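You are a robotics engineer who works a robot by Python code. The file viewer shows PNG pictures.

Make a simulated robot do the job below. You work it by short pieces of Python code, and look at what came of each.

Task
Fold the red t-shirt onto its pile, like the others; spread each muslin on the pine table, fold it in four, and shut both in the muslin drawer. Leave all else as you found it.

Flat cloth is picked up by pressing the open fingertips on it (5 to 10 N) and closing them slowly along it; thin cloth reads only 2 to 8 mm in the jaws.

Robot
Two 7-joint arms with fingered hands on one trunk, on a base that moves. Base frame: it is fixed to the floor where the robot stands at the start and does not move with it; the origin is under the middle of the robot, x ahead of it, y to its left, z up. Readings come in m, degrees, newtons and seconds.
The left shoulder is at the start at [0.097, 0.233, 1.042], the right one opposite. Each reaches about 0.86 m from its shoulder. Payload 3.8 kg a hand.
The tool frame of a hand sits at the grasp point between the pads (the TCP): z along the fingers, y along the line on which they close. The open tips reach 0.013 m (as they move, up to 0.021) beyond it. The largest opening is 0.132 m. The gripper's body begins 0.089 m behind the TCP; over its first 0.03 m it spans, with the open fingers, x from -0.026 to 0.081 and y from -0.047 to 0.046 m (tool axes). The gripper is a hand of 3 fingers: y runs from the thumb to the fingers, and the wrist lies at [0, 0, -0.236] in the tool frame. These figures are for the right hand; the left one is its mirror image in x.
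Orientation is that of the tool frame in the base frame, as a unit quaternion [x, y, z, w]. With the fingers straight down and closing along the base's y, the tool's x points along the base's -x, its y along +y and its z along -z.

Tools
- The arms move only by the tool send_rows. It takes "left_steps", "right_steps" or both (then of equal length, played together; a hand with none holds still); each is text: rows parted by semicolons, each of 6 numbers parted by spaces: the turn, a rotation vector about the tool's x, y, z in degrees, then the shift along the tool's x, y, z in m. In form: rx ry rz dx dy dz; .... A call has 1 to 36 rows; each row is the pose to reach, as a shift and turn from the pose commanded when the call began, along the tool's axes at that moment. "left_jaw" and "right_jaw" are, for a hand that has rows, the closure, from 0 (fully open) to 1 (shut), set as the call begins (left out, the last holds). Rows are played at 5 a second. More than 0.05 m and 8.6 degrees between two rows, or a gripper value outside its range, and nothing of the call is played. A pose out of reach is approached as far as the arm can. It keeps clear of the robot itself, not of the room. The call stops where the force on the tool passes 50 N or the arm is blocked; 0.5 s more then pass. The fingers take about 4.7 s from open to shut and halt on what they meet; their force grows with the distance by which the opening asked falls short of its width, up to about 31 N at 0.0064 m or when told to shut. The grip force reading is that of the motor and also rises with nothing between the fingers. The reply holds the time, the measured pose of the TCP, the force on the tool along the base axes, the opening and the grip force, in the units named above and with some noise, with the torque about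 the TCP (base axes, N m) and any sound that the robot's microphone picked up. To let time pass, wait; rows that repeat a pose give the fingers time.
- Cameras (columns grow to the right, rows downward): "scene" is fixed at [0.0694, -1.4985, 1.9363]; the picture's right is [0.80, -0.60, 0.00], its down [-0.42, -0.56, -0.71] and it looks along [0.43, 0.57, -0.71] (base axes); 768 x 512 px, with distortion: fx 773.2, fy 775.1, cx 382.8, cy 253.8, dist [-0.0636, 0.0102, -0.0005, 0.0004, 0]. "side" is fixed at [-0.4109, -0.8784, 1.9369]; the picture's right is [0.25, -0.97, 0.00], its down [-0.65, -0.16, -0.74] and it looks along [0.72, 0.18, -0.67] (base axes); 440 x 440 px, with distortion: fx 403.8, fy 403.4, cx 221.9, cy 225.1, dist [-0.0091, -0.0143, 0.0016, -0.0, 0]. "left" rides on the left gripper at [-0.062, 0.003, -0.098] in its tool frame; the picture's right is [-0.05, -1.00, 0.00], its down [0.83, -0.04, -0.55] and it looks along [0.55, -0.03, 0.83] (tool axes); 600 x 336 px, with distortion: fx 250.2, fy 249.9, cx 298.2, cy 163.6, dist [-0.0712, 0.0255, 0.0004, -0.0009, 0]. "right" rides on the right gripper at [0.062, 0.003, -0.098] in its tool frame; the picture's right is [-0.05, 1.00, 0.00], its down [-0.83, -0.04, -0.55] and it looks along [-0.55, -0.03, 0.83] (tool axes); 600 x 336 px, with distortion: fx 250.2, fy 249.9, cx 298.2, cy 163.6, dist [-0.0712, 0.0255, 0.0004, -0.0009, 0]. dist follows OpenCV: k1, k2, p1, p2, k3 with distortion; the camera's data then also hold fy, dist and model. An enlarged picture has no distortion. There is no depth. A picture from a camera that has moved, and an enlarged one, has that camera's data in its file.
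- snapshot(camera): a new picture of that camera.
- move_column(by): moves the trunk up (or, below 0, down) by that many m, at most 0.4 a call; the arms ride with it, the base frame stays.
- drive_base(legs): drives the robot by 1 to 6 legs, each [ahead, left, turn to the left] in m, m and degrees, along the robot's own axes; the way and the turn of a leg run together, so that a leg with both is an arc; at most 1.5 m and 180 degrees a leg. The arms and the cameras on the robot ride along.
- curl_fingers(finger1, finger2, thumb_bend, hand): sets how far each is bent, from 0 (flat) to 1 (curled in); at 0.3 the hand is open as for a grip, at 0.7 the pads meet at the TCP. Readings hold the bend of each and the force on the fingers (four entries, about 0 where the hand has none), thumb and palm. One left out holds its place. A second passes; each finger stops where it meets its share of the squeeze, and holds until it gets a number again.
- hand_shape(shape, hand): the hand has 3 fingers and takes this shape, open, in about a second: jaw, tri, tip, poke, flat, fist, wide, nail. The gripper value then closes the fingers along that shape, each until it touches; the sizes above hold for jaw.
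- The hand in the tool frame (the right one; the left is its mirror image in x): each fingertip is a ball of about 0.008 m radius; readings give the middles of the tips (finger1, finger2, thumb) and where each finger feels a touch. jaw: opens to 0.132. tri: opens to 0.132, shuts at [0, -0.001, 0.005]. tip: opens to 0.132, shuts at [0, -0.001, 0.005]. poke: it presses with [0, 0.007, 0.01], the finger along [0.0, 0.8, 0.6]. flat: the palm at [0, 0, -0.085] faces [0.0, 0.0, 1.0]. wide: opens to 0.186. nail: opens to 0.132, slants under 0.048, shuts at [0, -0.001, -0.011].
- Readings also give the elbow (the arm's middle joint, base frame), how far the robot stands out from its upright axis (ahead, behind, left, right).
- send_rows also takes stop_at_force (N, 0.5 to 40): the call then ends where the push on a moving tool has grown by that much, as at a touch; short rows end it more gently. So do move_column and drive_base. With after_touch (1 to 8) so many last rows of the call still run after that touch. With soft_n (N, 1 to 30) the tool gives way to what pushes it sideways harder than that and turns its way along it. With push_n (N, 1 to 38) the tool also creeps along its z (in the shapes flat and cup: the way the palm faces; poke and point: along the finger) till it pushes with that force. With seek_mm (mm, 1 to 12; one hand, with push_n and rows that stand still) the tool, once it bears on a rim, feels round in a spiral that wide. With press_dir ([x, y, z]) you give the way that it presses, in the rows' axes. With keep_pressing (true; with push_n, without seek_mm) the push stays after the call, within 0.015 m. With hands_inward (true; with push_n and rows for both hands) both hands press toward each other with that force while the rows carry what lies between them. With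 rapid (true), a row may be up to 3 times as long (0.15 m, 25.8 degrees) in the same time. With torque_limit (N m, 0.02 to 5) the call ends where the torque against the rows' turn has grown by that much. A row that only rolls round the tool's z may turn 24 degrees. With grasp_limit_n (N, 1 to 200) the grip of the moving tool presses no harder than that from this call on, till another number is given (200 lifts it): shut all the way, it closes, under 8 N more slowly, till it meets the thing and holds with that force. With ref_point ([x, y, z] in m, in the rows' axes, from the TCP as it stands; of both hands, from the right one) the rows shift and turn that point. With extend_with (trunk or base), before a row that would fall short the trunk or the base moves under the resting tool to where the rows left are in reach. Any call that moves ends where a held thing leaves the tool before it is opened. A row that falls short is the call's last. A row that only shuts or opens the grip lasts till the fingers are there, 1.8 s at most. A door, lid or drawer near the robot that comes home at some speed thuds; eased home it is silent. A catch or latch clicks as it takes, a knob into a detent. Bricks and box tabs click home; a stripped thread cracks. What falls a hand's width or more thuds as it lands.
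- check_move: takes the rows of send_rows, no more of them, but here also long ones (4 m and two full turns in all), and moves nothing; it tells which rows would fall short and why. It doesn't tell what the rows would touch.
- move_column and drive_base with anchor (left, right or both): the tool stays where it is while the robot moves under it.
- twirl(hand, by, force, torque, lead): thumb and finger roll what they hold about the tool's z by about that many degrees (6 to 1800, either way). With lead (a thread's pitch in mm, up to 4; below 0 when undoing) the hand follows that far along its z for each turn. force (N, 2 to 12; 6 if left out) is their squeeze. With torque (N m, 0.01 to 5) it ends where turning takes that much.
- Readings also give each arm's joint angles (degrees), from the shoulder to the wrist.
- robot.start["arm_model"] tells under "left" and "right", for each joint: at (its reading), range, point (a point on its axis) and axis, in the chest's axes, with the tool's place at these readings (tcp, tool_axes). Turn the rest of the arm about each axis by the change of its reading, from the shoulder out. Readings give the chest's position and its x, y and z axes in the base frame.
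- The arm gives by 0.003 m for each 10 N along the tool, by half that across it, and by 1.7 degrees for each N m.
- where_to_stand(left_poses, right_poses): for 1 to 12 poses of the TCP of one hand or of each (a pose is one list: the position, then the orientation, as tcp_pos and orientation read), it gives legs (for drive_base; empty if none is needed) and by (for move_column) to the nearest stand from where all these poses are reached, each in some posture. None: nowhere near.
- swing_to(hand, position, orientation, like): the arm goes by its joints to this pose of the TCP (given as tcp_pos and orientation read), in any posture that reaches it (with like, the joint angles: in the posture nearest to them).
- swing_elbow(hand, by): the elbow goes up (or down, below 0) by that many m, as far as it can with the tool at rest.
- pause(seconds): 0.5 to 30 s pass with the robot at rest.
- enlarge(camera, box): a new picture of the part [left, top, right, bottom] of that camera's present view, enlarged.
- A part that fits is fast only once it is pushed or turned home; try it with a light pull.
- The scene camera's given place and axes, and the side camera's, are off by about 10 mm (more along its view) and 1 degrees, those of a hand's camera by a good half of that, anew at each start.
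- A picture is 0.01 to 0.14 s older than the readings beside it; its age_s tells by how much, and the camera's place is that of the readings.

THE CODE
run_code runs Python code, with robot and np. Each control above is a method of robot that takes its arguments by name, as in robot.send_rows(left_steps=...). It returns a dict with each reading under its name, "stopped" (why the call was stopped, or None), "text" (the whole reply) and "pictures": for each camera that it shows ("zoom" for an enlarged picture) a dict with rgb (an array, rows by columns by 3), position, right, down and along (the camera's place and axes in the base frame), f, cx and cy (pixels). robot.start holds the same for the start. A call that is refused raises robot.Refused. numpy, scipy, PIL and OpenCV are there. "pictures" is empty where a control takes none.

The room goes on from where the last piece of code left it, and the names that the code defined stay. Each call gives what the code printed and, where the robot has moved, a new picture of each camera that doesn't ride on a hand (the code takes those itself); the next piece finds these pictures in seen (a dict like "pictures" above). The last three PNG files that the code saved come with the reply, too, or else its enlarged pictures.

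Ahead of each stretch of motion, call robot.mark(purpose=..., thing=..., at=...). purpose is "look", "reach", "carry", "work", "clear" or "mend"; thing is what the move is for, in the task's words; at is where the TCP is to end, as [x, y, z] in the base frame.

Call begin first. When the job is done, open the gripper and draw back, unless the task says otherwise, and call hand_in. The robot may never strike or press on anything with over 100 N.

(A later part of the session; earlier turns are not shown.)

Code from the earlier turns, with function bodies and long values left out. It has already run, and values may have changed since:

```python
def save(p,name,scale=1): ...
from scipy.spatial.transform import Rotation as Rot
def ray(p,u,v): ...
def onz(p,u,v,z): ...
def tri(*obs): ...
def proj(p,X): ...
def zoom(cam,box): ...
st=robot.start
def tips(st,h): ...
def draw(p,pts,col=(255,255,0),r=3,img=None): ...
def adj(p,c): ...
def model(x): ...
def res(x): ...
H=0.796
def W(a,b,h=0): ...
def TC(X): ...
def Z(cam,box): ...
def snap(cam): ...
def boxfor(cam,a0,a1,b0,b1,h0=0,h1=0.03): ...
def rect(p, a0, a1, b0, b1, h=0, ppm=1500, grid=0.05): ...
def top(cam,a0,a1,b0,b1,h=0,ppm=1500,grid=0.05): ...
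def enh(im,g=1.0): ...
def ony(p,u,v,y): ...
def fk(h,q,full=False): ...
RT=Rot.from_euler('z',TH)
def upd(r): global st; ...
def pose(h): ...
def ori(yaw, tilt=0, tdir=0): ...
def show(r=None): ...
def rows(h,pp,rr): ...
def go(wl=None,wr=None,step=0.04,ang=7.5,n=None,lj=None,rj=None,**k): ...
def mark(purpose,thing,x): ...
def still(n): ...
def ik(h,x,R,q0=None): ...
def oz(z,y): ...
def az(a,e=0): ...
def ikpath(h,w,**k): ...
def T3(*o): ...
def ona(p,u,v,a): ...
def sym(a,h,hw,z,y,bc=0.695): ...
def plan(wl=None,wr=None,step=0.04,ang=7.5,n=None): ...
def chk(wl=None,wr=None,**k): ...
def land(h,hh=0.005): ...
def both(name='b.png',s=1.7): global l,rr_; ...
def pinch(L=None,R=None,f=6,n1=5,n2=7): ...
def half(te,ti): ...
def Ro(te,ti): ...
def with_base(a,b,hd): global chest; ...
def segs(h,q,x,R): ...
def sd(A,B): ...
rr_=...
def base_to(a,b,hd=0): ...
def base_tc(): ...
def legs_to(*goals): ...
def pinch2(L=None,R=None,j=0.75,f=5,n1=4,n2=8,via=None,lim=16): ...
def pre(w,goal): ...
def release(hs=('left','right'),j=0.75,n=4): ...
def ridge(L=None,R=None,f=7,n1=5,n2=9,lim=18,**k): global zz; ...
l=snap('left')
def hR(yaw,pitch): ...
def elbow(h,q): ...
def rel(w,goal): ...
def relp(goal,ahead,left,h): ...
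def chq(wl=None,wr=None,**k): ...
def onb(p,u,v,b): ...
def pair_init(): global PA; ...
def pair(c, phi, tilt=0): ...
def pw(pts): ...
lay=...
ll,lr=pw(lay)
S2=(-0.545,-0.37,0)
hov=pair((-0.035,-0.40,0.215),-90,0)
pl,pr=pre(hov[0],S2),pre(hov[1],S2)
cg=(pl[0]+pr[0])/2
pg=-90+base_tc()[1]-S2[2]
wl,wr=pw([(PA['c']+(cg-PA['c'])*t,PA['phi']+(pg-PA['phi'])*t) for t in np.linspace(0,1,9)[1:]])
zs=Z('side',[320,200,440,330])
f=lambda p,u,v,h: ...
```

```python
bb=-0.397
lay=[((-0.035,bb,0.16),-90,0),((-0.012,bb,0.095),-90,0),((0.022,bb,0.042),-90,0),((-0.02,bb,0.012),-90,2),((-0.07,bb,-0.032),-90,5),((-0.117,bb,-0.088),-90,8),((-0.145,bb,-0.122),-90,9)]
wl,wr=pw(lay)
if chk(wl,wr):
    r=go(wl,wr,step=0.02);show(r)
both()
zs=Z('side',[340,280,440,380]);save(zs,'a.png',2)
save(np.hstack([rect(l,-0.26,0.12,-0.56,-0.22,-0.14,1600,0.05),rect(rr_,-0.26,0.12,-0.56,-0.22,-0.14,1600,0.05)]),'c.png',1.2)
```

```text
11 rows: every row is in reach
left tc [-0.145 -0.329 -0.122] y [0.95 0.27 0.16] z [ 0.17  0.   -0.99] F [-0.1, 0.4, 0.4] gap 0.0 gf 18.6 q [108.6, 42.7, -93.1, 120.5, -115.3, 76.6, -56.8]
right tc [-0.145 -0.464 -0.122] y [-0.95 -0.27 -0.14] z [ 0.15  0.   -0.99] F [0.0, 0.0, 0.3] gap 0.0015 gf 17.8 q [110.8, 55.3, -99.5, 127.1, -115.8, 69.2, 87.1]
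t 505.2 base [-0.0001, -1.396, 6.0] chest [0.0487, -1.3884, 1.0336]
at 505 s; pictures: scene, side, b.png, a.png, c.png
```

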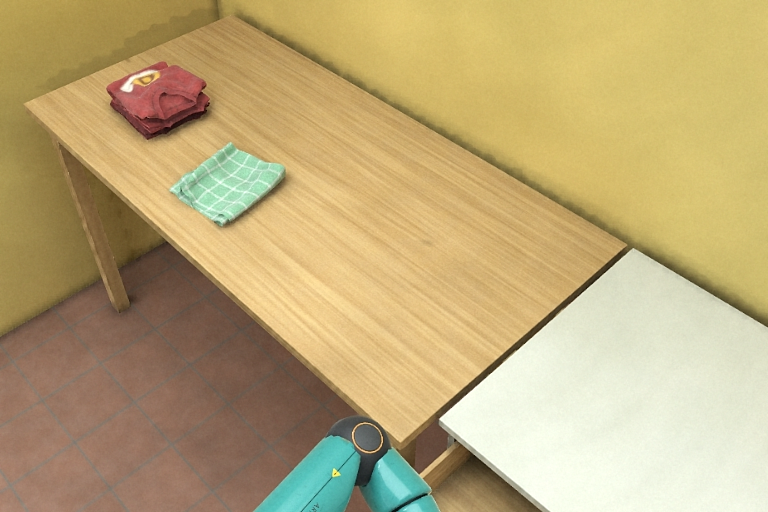

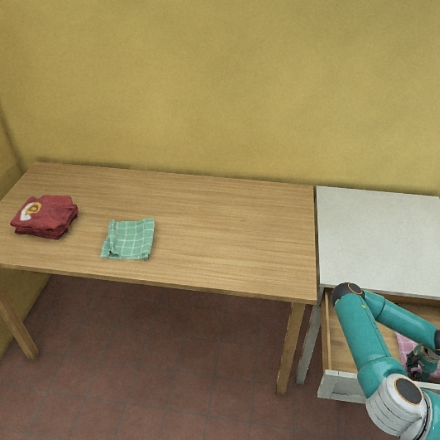

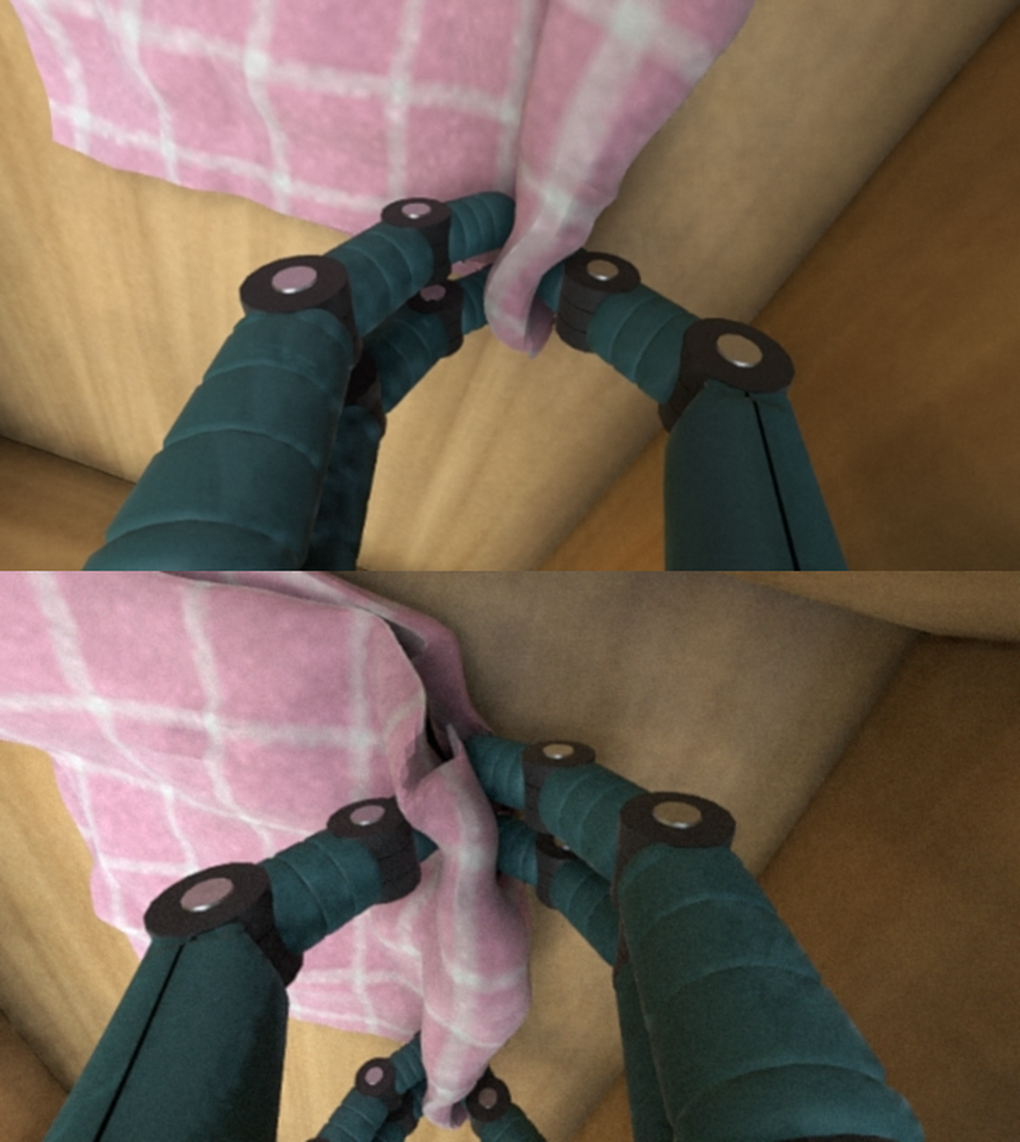

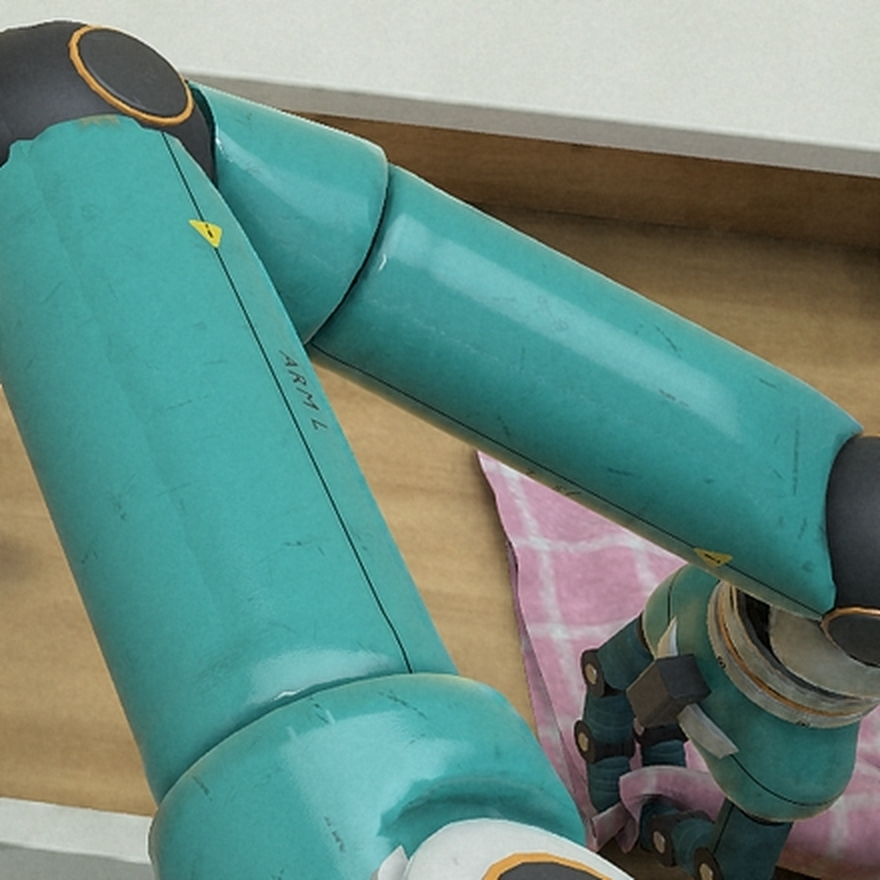

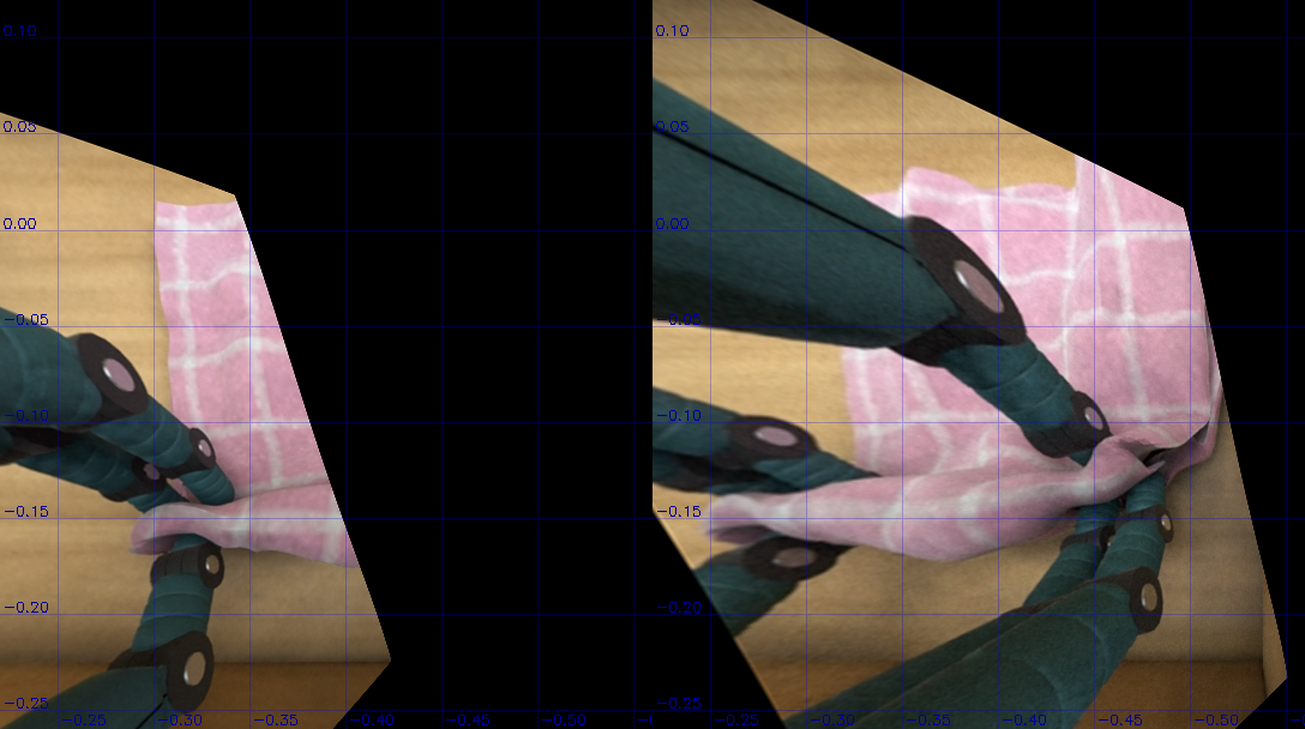

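```python
wl,wr=pw([((-0.150,bb,-0.10),-90,7),((-0.145,bb,-0.04),-90,3),((-0.12,bb,0.03),-90,0)])
if chk(wl,wr):
    mark('clear','pink muslin',(-0.12,-0.465,0.03))
    r=release(j=0.75,n=4);show(r)
    r=go(wl,wr,step=0.018);show(r)
both()
zs=Z('side',[340,280,440,380]);save(zs,'a.png',2)
save(np.hstack([rect(l,-0.26,0.12,-0.56,-0.22,-0.14,1600,0.05),rect(rr_,-0.26,0.12,-0.56,-0.22,-0.14,1600,0.05)]),'c.png',1.2)
```

```text
4 rows: every row is in reach
left tc [-0.145 -0.329 -0.121] y [0.95 0.27 0.16] z [ 0.17  0.   -0.99] F [-0.1, 0.4, 0.1] gap 0.0341 gf 0.0 q [108.6, 42.8, -93.0, 120.4, -115.2, 76.6, -56.9]
right tc [-0.145 -0.464 -0.122] y [-0.95 -0.27 -0.14] z [ 0.15  0.   -0.99] F [-0.1, -0.3, 0.1] gap 0.0332 gf 0.0 q [110.8, 55.3, -99.5, 127.0, -115.7, 69.2, 87.0]
t 506.8 base [-0.0001, -1.396, 6.0] chest [0.0487, -1.3883, 1.0336]
left tc [-0.12  -0.328  0.03 ] y [0.96 0.28 0.01] z [ 0.01  0.   -1.  ] F [-0.2, 0.3, 0.1] gap 0.0341 gf 0.1 q [121.0, 49.7, -78.9, 114.2, -84.2, 85.7, -72.7]
right tc [-0.121 -0.466  0.03 ] y [-0.96 -0.27  0.  ] z [-0. -0. -1.] F [-0.2, 0.2, 0.0] gap 0.0332 gf 0.1 q [126.9, 62.9, -89.2, 120.9, -80.3, 77.8, 67.8]
t 509.1 base [-0.0002, -1.396, 6.0] chest [0.0483, -1.3884, 1.0343]
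at 509 s; pictures: scene, side, b.png, a.png, c.png
```

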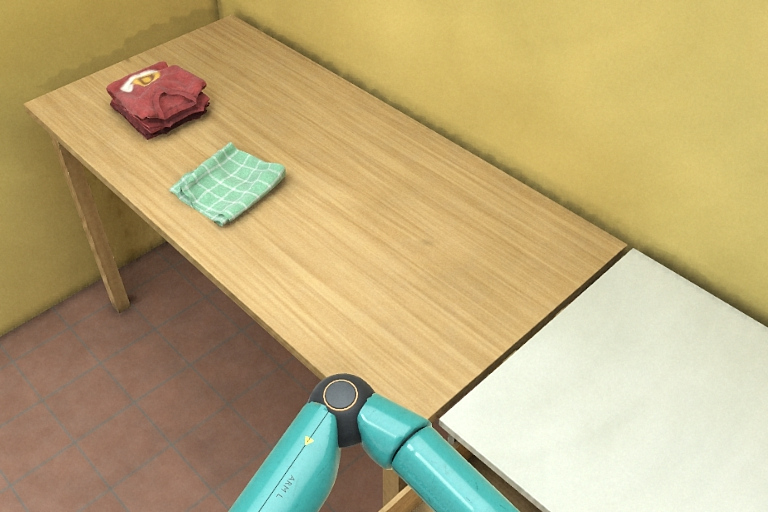

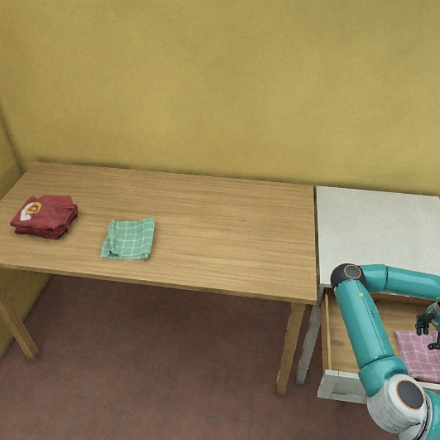

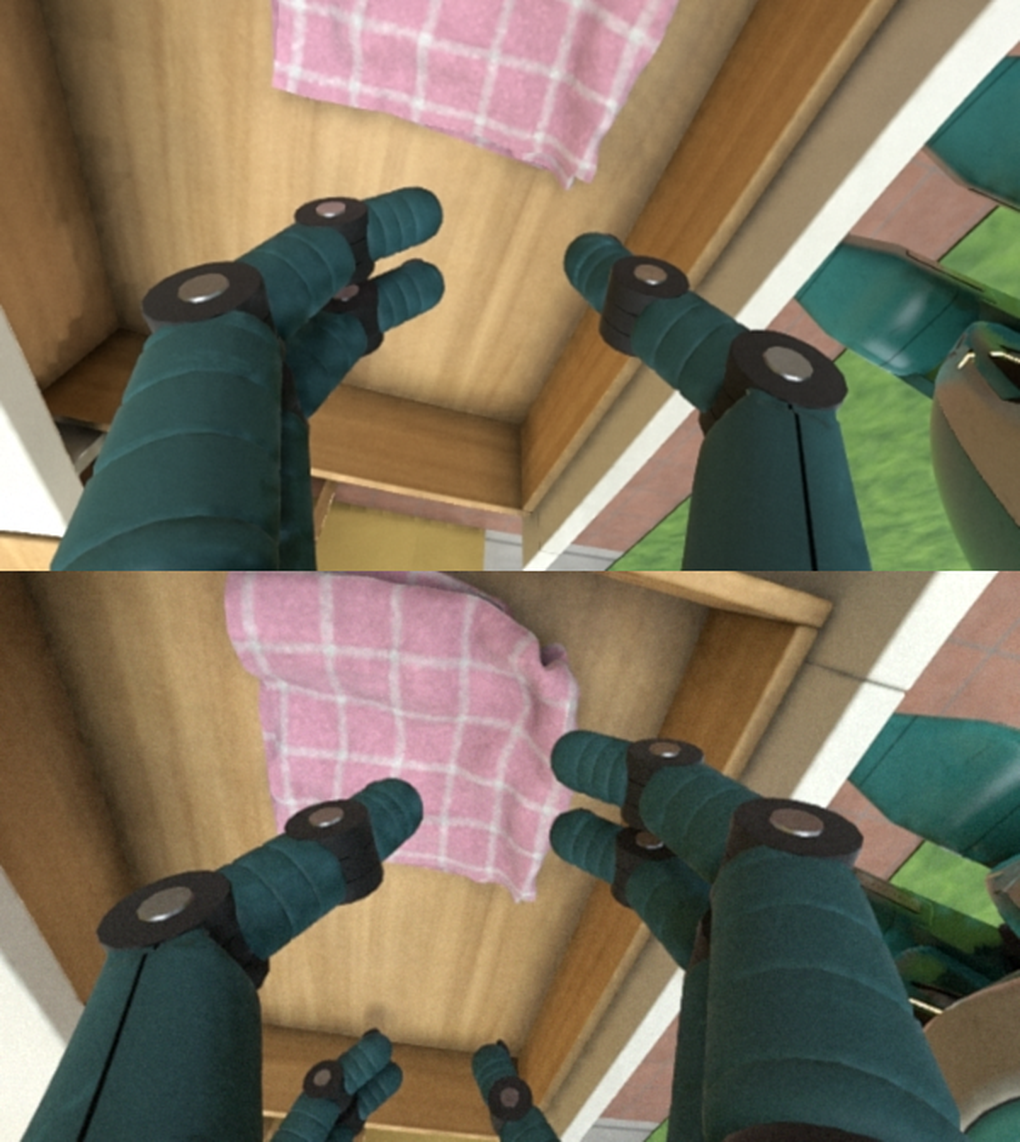

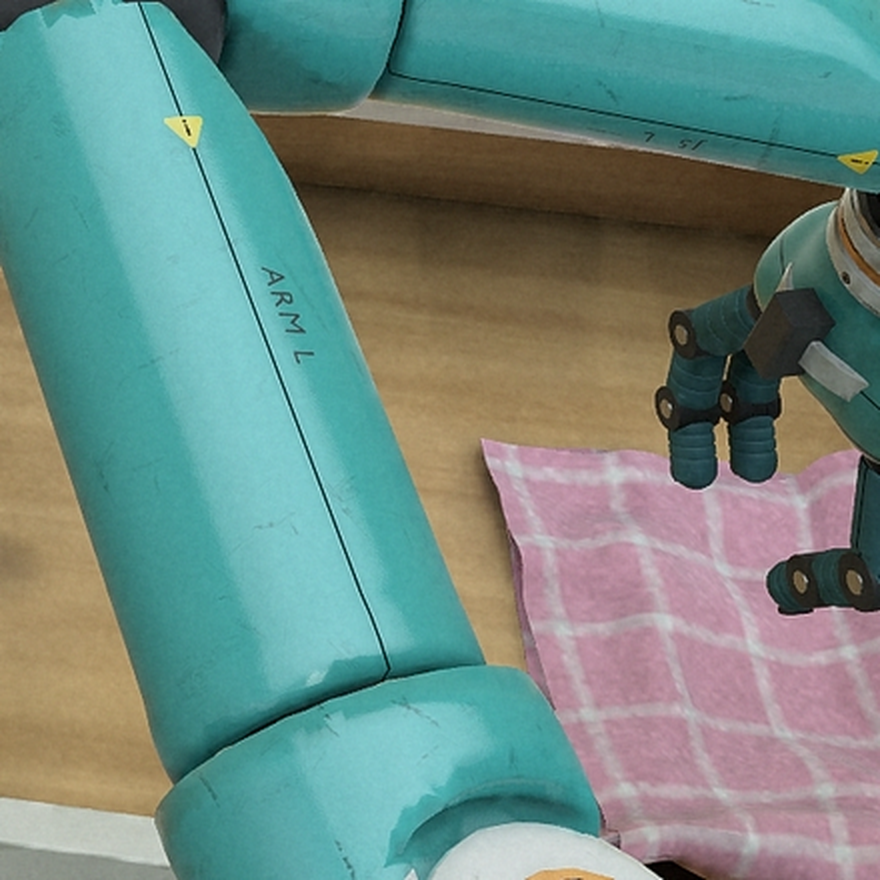

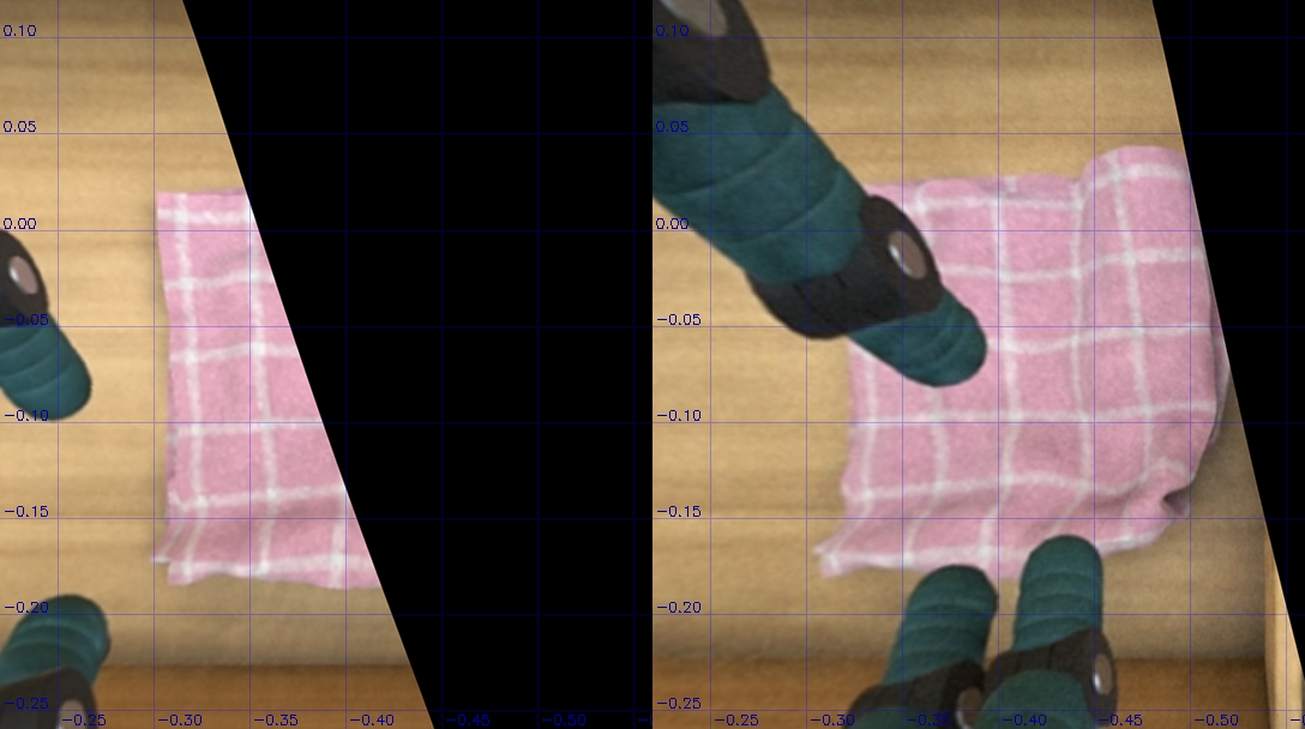

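```python
zc=Z('scene',[162,138,296,228]);save(zc,'a.png',1.6)
zs=Z('side',[92,205,165,270]);save(zs,'b.png',2)
save(np.hstack([top('scene',0.04,0.34,0.58,0.90,0.015,2000,0.02),top('side',0.04,0.34,0.58,0.90,0.015,2000,0.02)]),'c.png')
```

```text
at 509 s; pictures: a.png, b.png, c.png
```

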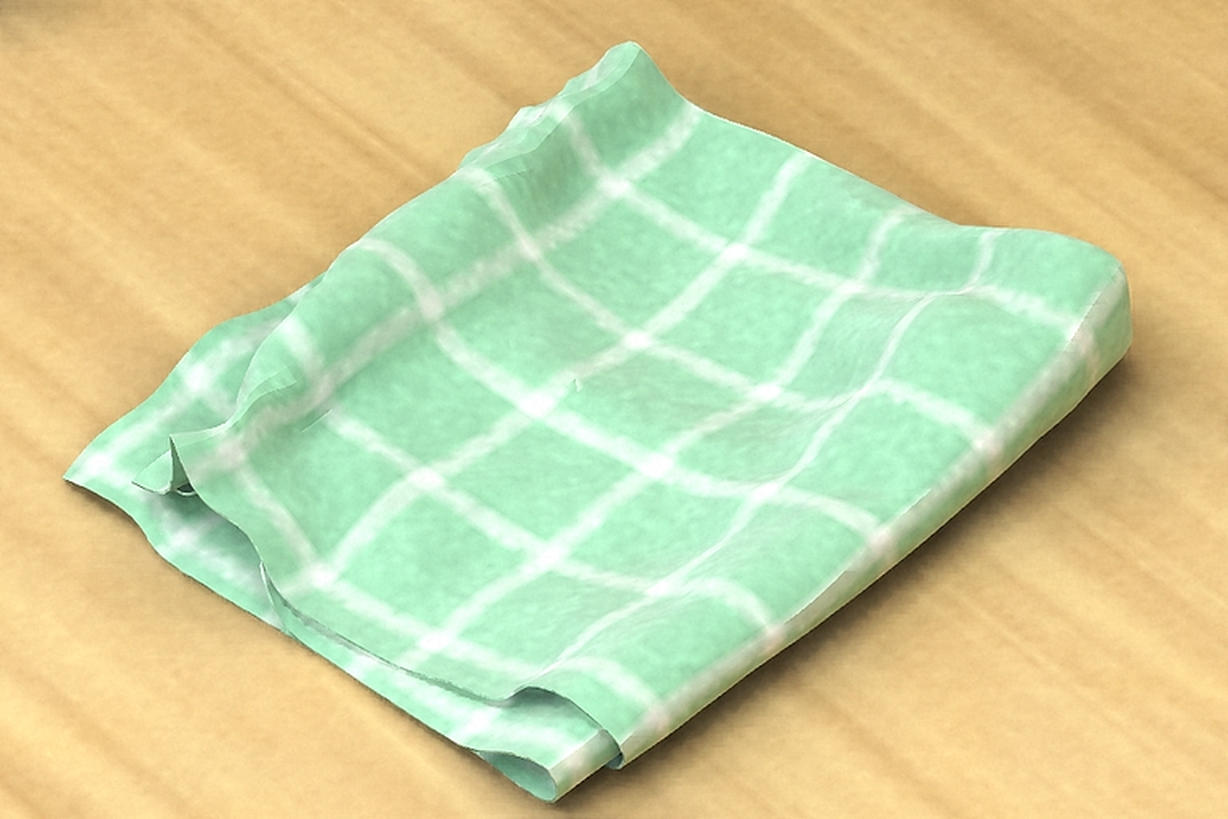

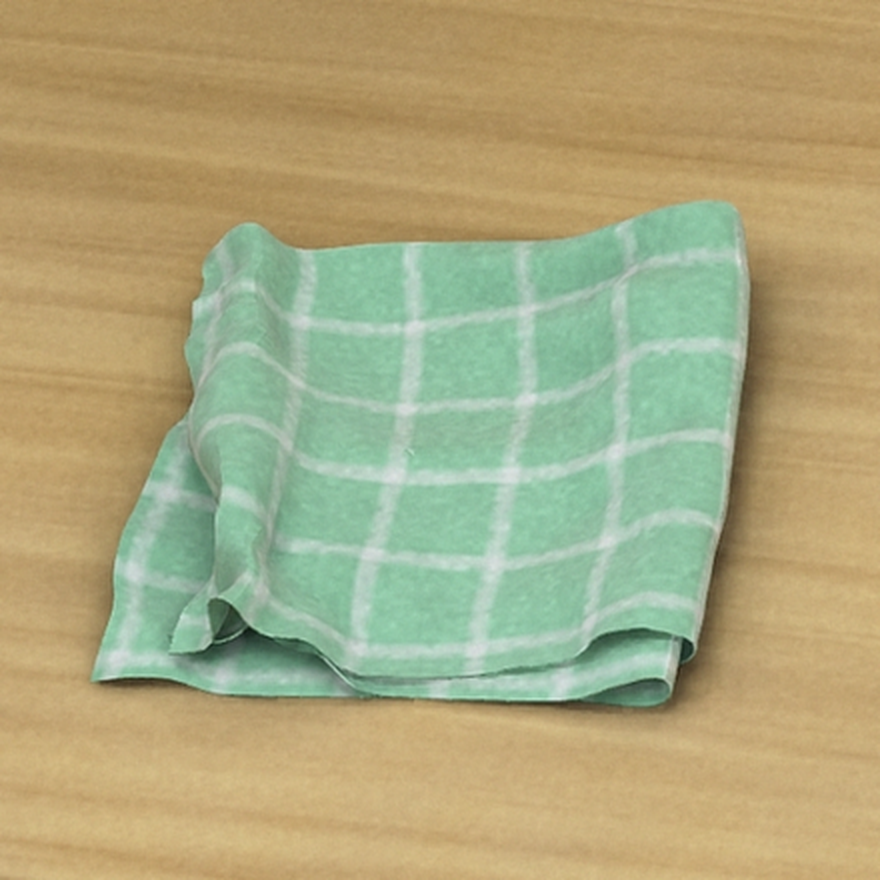

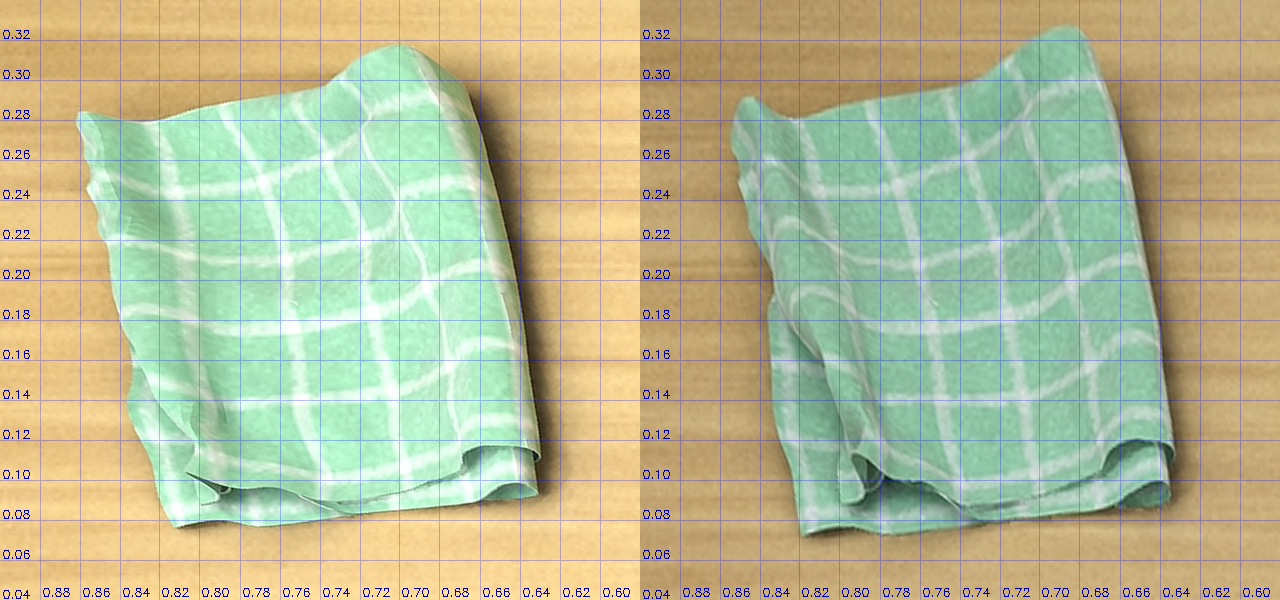

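```python
for n,p,q in(('near outer top',(600,735),(693,645)),('near inner',(553,775),(670,690)),('far top',(1120,268),(738,215)),('mid',(878,548),(728,440))):print(n,T3((zc,*p,1.6),(zs,*q,2)))
S3=(-0.29,0.51,22)
hl=((0.130,0.651,0.10),ori(117));hr=((0.266,0.675,0.10),ori(297))
pl,pr=pre(hl,S3),pre(hr,S3);print(pl[0],pr[0])
pair_init();cg=(pl[0]+pr[0])/2;d=pr[0]-pl[0];pg=np.degrees(np.arctan2(d[1],d[0]))
wl,wr=pw([(PA['c']+(cg-PA['c'])*t,PA['phi']+(pg-PA['phi'])*t) for t in(0.25,0.5,0.75)])
wl=[(x+0.004*az(PA['phi']+(pg-PA['phi'])*t+180),R) for (x,R),t in zip(wl,(0.25,0.5,0.75))]+[pl];wr=wr+[pr]
if chk(wl,wr):
    mark('reach','green muslin',hr[0])
    r=go(wl,wr,lj=0.69,rj=0.67,ang=8);show(r)
    if not r['stopped']:
        r=upd(robot.drive_base(legs=legs_to((-0.545,0.12,6),S3)));show(r);print(base_tc())
both()
save(np.hstack([rect(l,0.06,0.33,0.58,0.77,0.015,2500,0.02),rect(rr_,0.06,0.33,0.58,0.77,0.025,2500,0.02)]),'a.png',1.2)
```

```text
near outer top (array([0.1085, 0.6311, 0.0246]), [0.0014, 0.0014])
near inner (array([0.0972, 0.6366, 0.0151]), [0.0016, 0.0016])
far top (array([0.2969, 0.6679, 0.0384]), [0.0016, 0.0016])
mid (array([0.202 , 0.646 , 0.0204]), [0.0011, 0.0011])
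[-0.1069 -0.3909  0.1   ] [ 0.028  -0.4203  0.1   ]
[-0.121 -0.397  0.03 ] -90.4 0.1375
11 rows: every row is in reach
left tc [-0.107 -0.391  0.1  ] y [-0.09  1.   -0.  ] z [-0.01 -0.   -1.  ] F [-0.3, 0.4, 0.0] gap 0.0414 gf 0.1 q [133.6, 41.1, -80.6, 100.3, -73.0, 87.1, 3.0]
right tc [ 0.028 -0.42   0.1  ] y [ 0.09 -1.   -0.  ] z [-0.  0. -1.] F [-0.2, -0.2, 0.1] gap 0.0429 gf 0.1 q [128.9, 45.7, -81.5, 77.3, -76.4, 91.7, -35.6]
t 511.6 base [-0.0002, -1.396, 6.0] chest [0.0484, -1.3884, 1.0336]
left tc [0.132 0.64  0.1  ] y [-0.45  0.89 -0.  ] z [-0.   -0.01 -1.  ] F [-0.5, 0.3, 0.1] gap 0.0414 gf 0.0 q [133.5, 41.2, -80.6, 100.4, -73.2, 87.1, 2.9]
right tc [0.268 0.663 0.1  ] y [ 0.45 -0.89 -0.  ] z [-0. -0. -1.] F [0.0, 0.1, 0.0] gap 0.0429 gf 0.0 q [128.8, 45.8, -81.5, 77.4, -76.5, 91.6, -35.4]
t 519.5 base [0.1643, -0.505, 27.6] chest [0.2049, -0.4836, 1.0334]
(array([-0.288,  0.506]), np.float64(21.3))
at 520 s; pictures: scene, side, b.png, a.png
```

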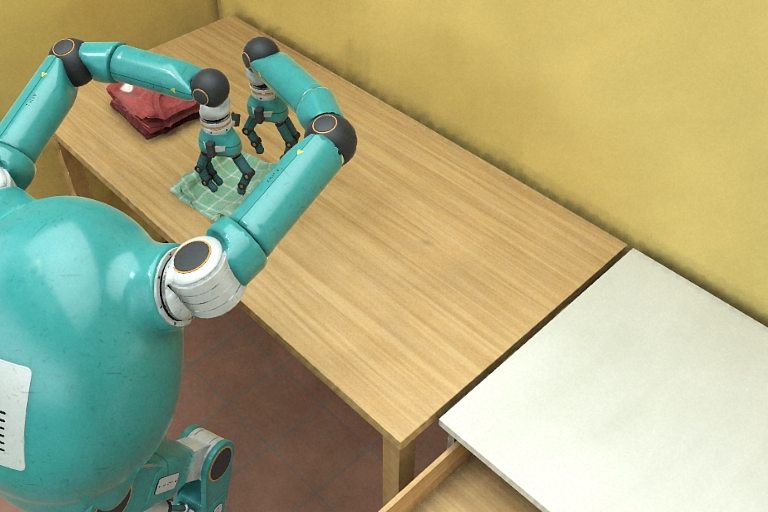

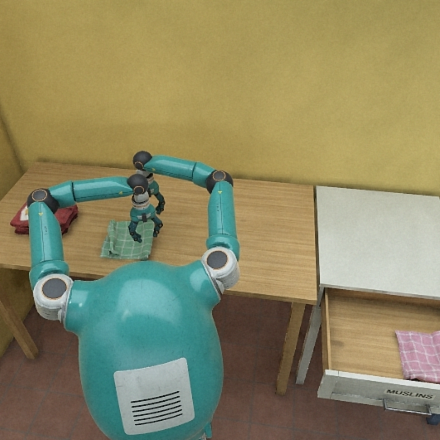

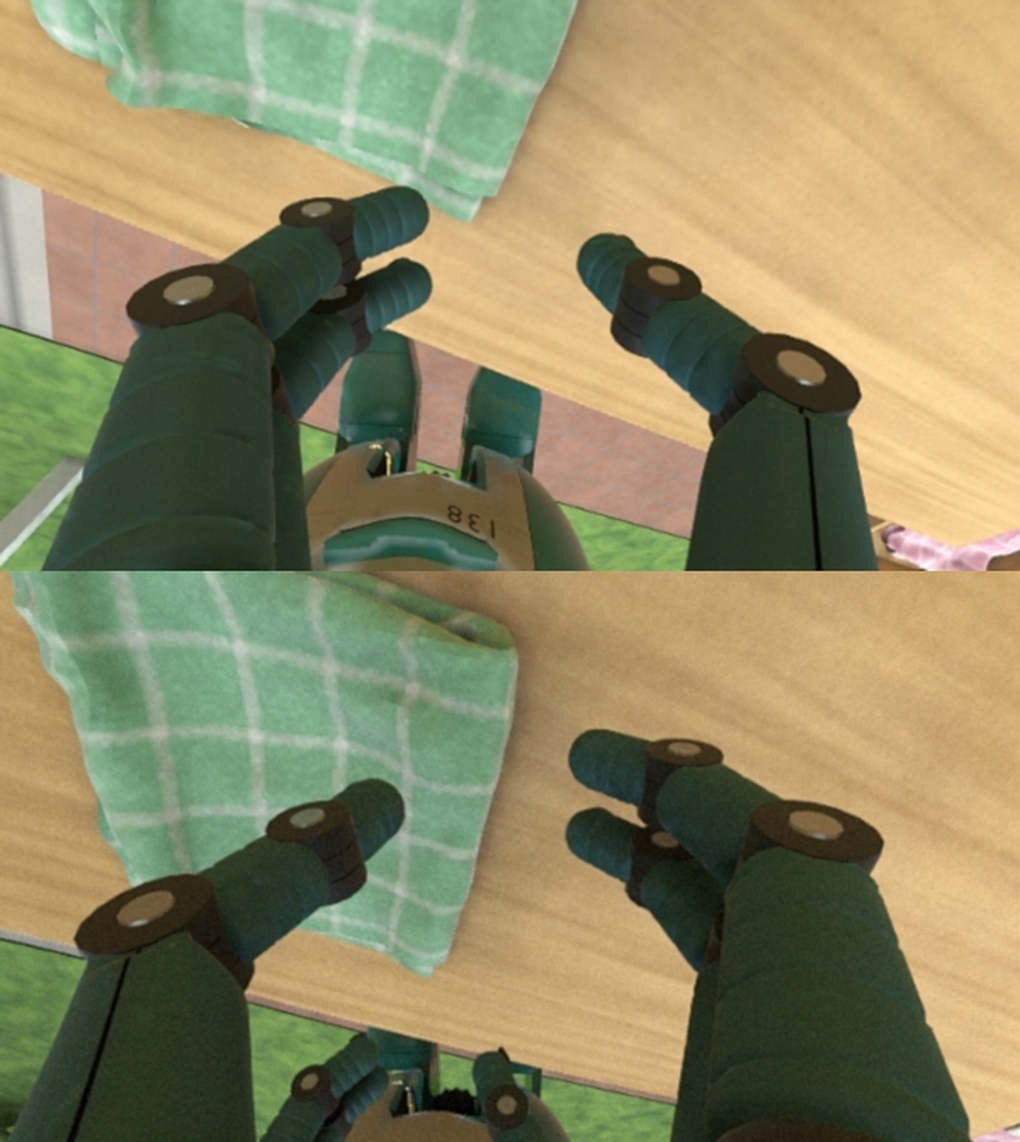

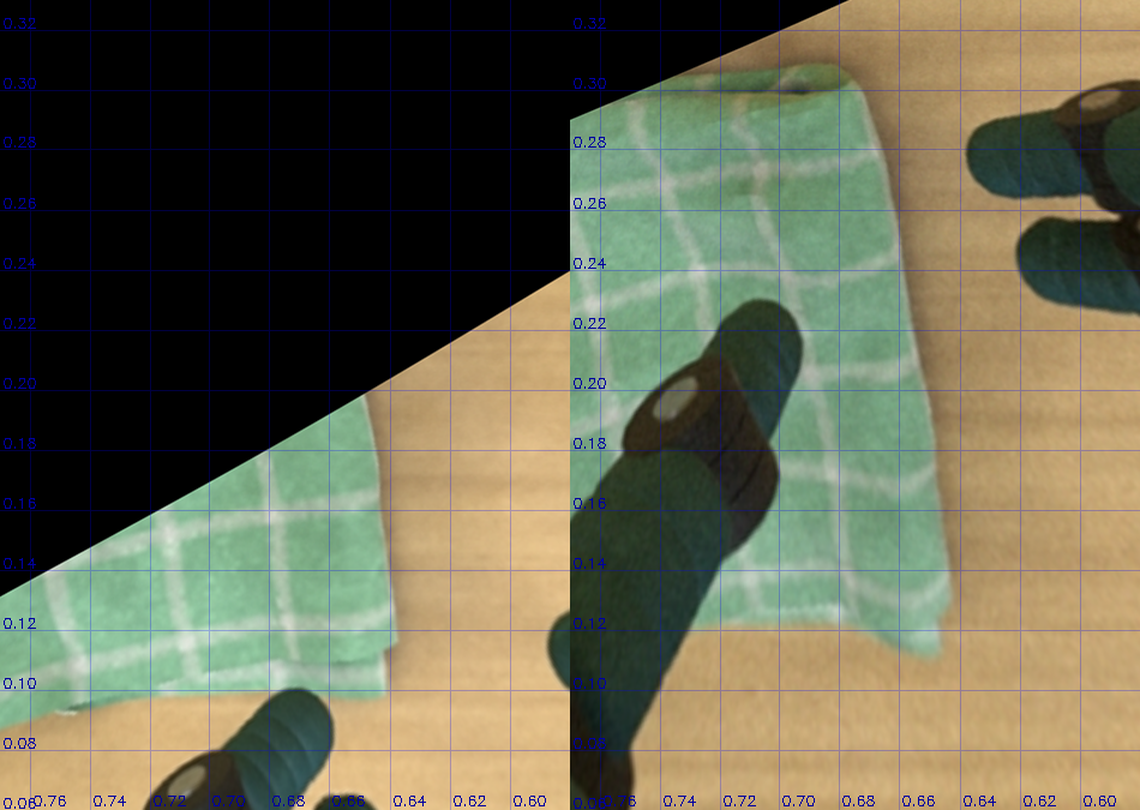

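```python
wl=[((0.137,0.652,0.052),ori(117)),((0.137,0.653,0.020),ori(117))]
wr=[((0.272,0.676,0.052),ori(297)),((0.272,0.678,0.020),ori(297))]
if chk(wl,wr):
    mark('reach','green muslin',(0.272,0.678,0.017))
    ridge(wl,wr,f=5,n1=4)
both()
zs=Z('side',[92,200,175,275]);save(zs,'c.png',1.8)
```

```text
3 rows: every row is in reach
pressed [(array([0.137, 0.653, 0.018]), [-0.3, 0.8, 5.8]), (array([0.272, 0.678, 0.015]), [0.5, -0.2, 4.3])]
left tc [0.137 0.652 0.019] y [-0.46  0.89 -0.  ] z [ 0.01 -0.   -1.  ] F [-0.3, -0.5, 6.2] gap 0.0 gf 18.3 q [126.0, 40.4, -85.2, 102.3, -82.2, 80.8, 4.0]
right tc [0.271 0.678 0.014] y [ 0.45 -0.89 -0.  ] z [ 0.  0. -1.] F [-0.8, -1.3, 3.3] gap 0.0053 gf 18.0 q [121.7, 41.8, -84.1, 76.1, -82.1, 84.2, -35.0]
t 526.3 base [0.1644, -0.5049, 27.6] chest [0.2044, -0.4841, 1.0335]
[[-0.0117, 0.0064, 0.0048], [0.0127, 0.0075, 0.005], [0.0, -0.0108, 0.0042]]
[[0.0115, 0.0018, 0.0048], [-0.012, 0.0024, 0.004], [-0.0005, -0.0135, 0.0013]]
at 526 s; pictures: scene, side, a.png, b.png, c.png
```

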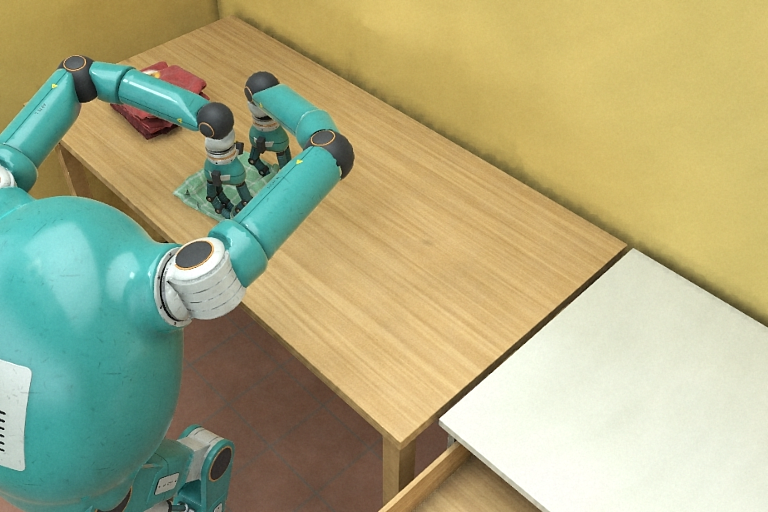

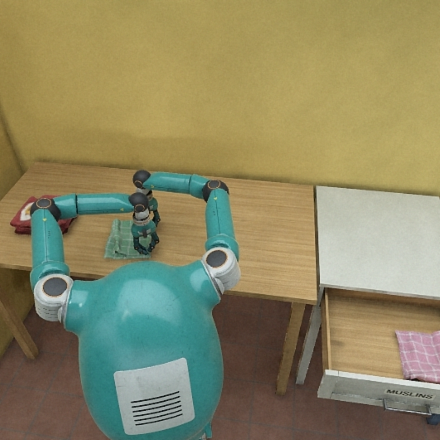

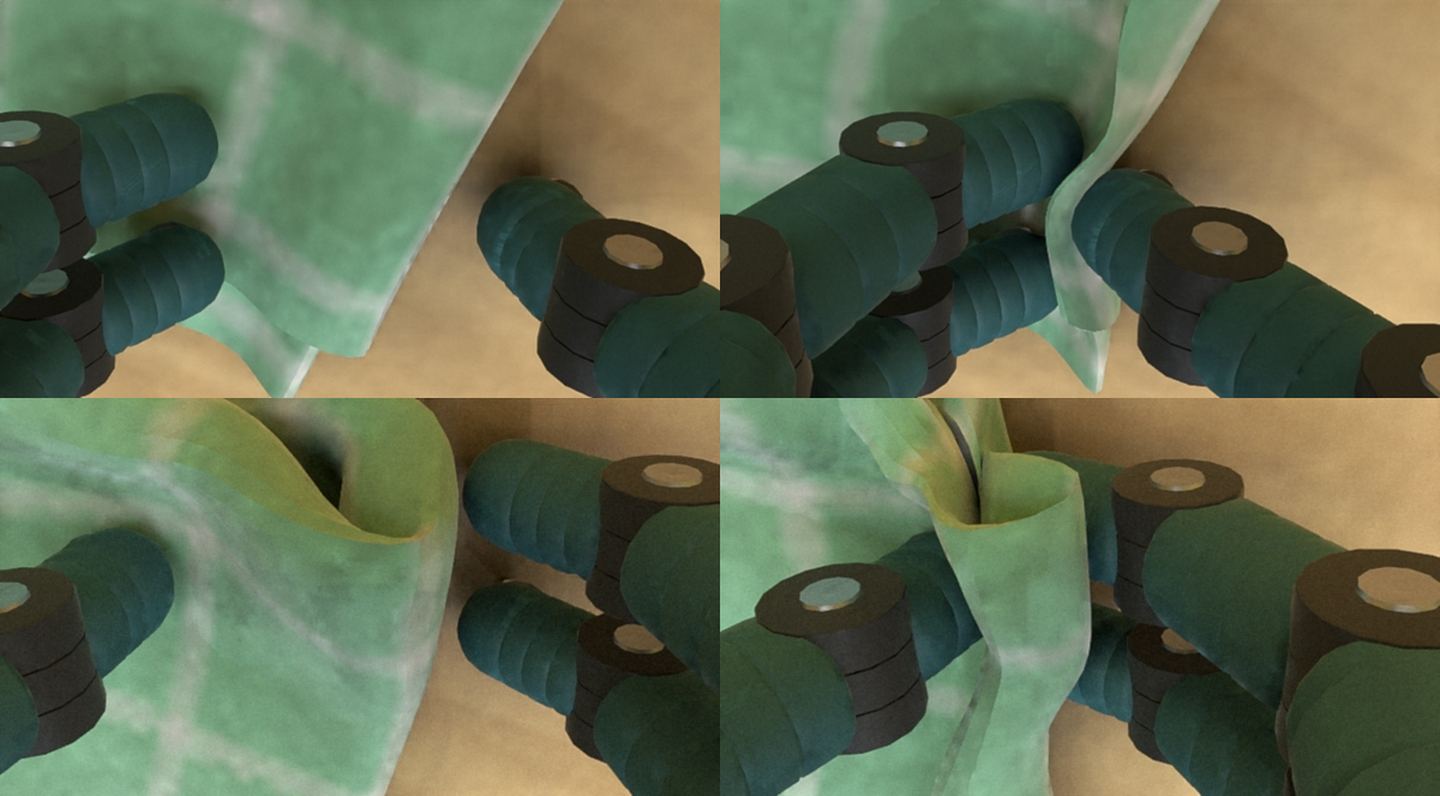

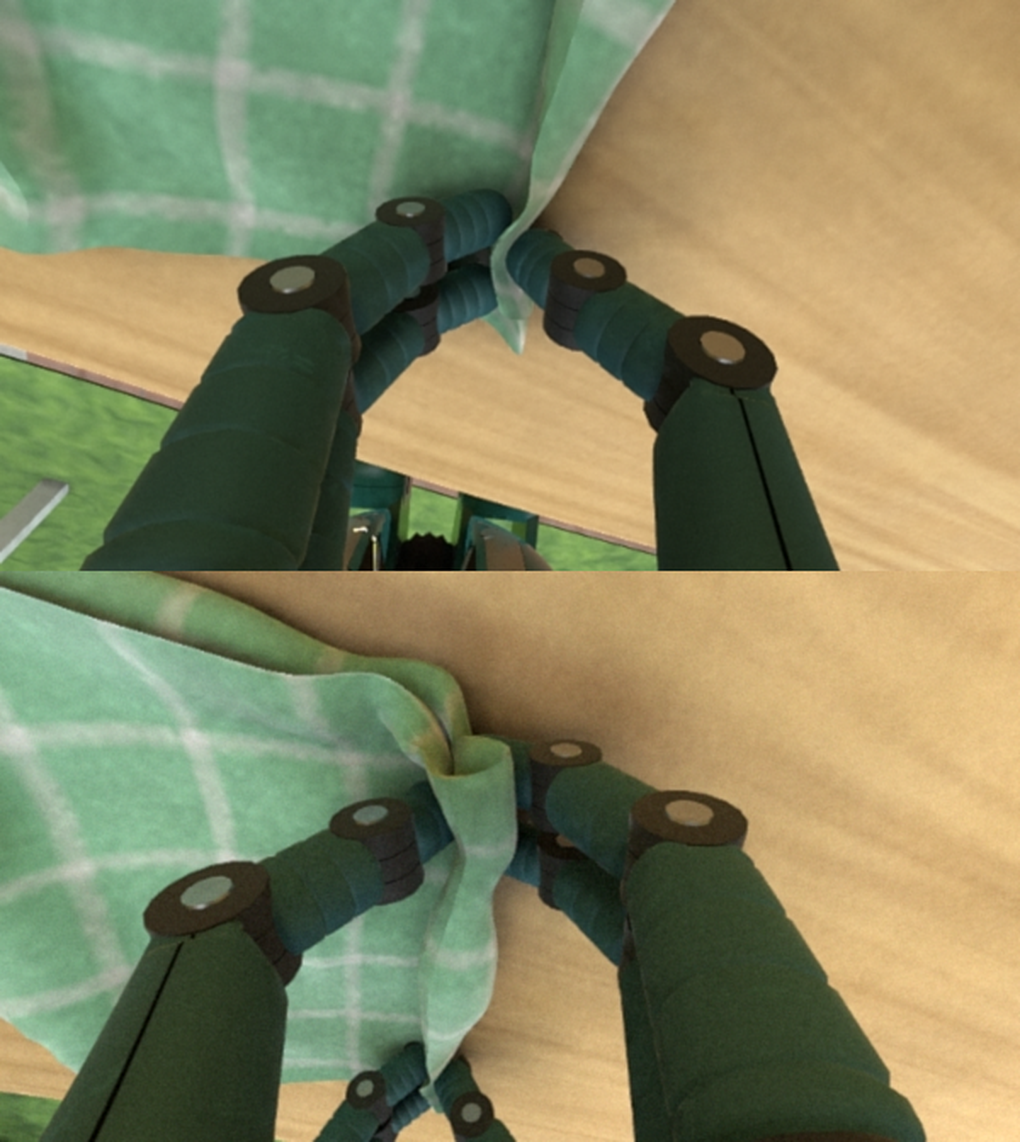

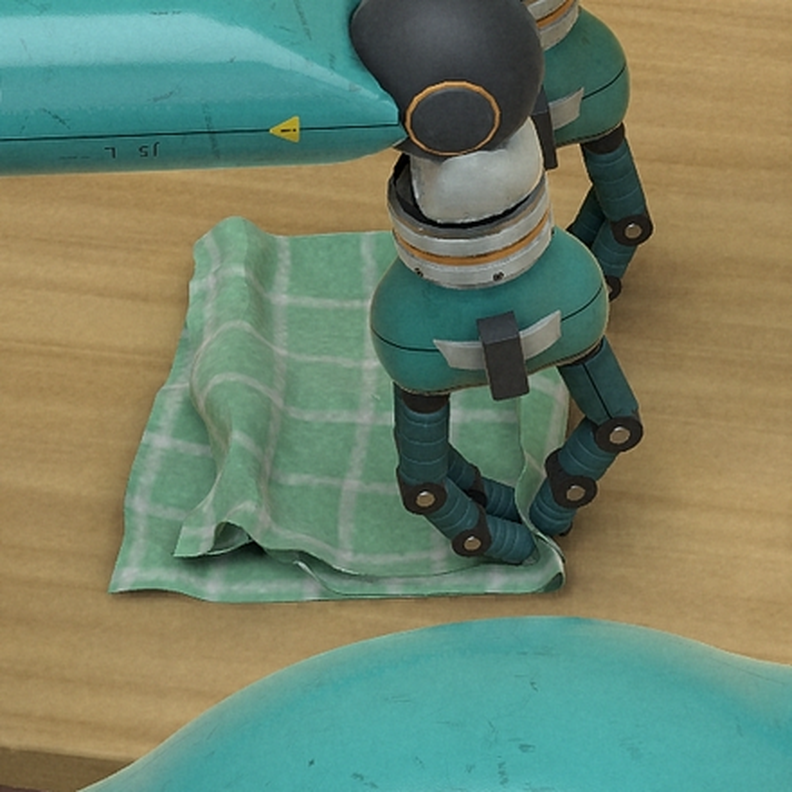

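```python
pair_init();c0=PA['c'];ph=PA['phi'];u=az(ph+90)
wl,wr=pw([(c0+0.005*u+[0,0,0.043],ph),(c0+0.035*u+[0,0,0.12],ph),(c0+0.07*u+[0,0,0.21],ph)])
if chk(wl,wr):
    mark('carry','green muslin',(-0.145,-0.245,-0.122))
    r=go(wl,wr,step=0.02);show(r)
both()
zs=Z('side',[80,165,180,275]);save(zs,'a.png',2)
zc=Z('scene',[140,60,310,240]);save(zc,'c.png',1.5)
```

```text
[0.204 0.665 0.016] 10.8 0.1365
6 rows: every row is in reach
left tc [0.125 0.722 0.225] y [-0.46  0.89 -0.  ] z [ 0. -0. -1.] F [0.2, 0.6, 0.1] gap 0.0 gf 17.6 q [140.9, 53.0, -73.7, 94.7, -64.3, 101.5, -7.8]
right tc [0.259 0.747 0.223] y [ 0.45 -0.89  0.  ] z [ 0.  0. -1.] F [-0.5, -1.0, -0.5] gap 0.0051 gf 18.4 q [142.3, 24.8, -78.1, 39.9, -75.0, 106.0, -47.0]
t 529.2 base [0.1644, -0.5048, 27.6] chest [0.205, -0.4834, 1.0326]
at 530 s; pictures: scene, side, b.png, a.png, c.png
```

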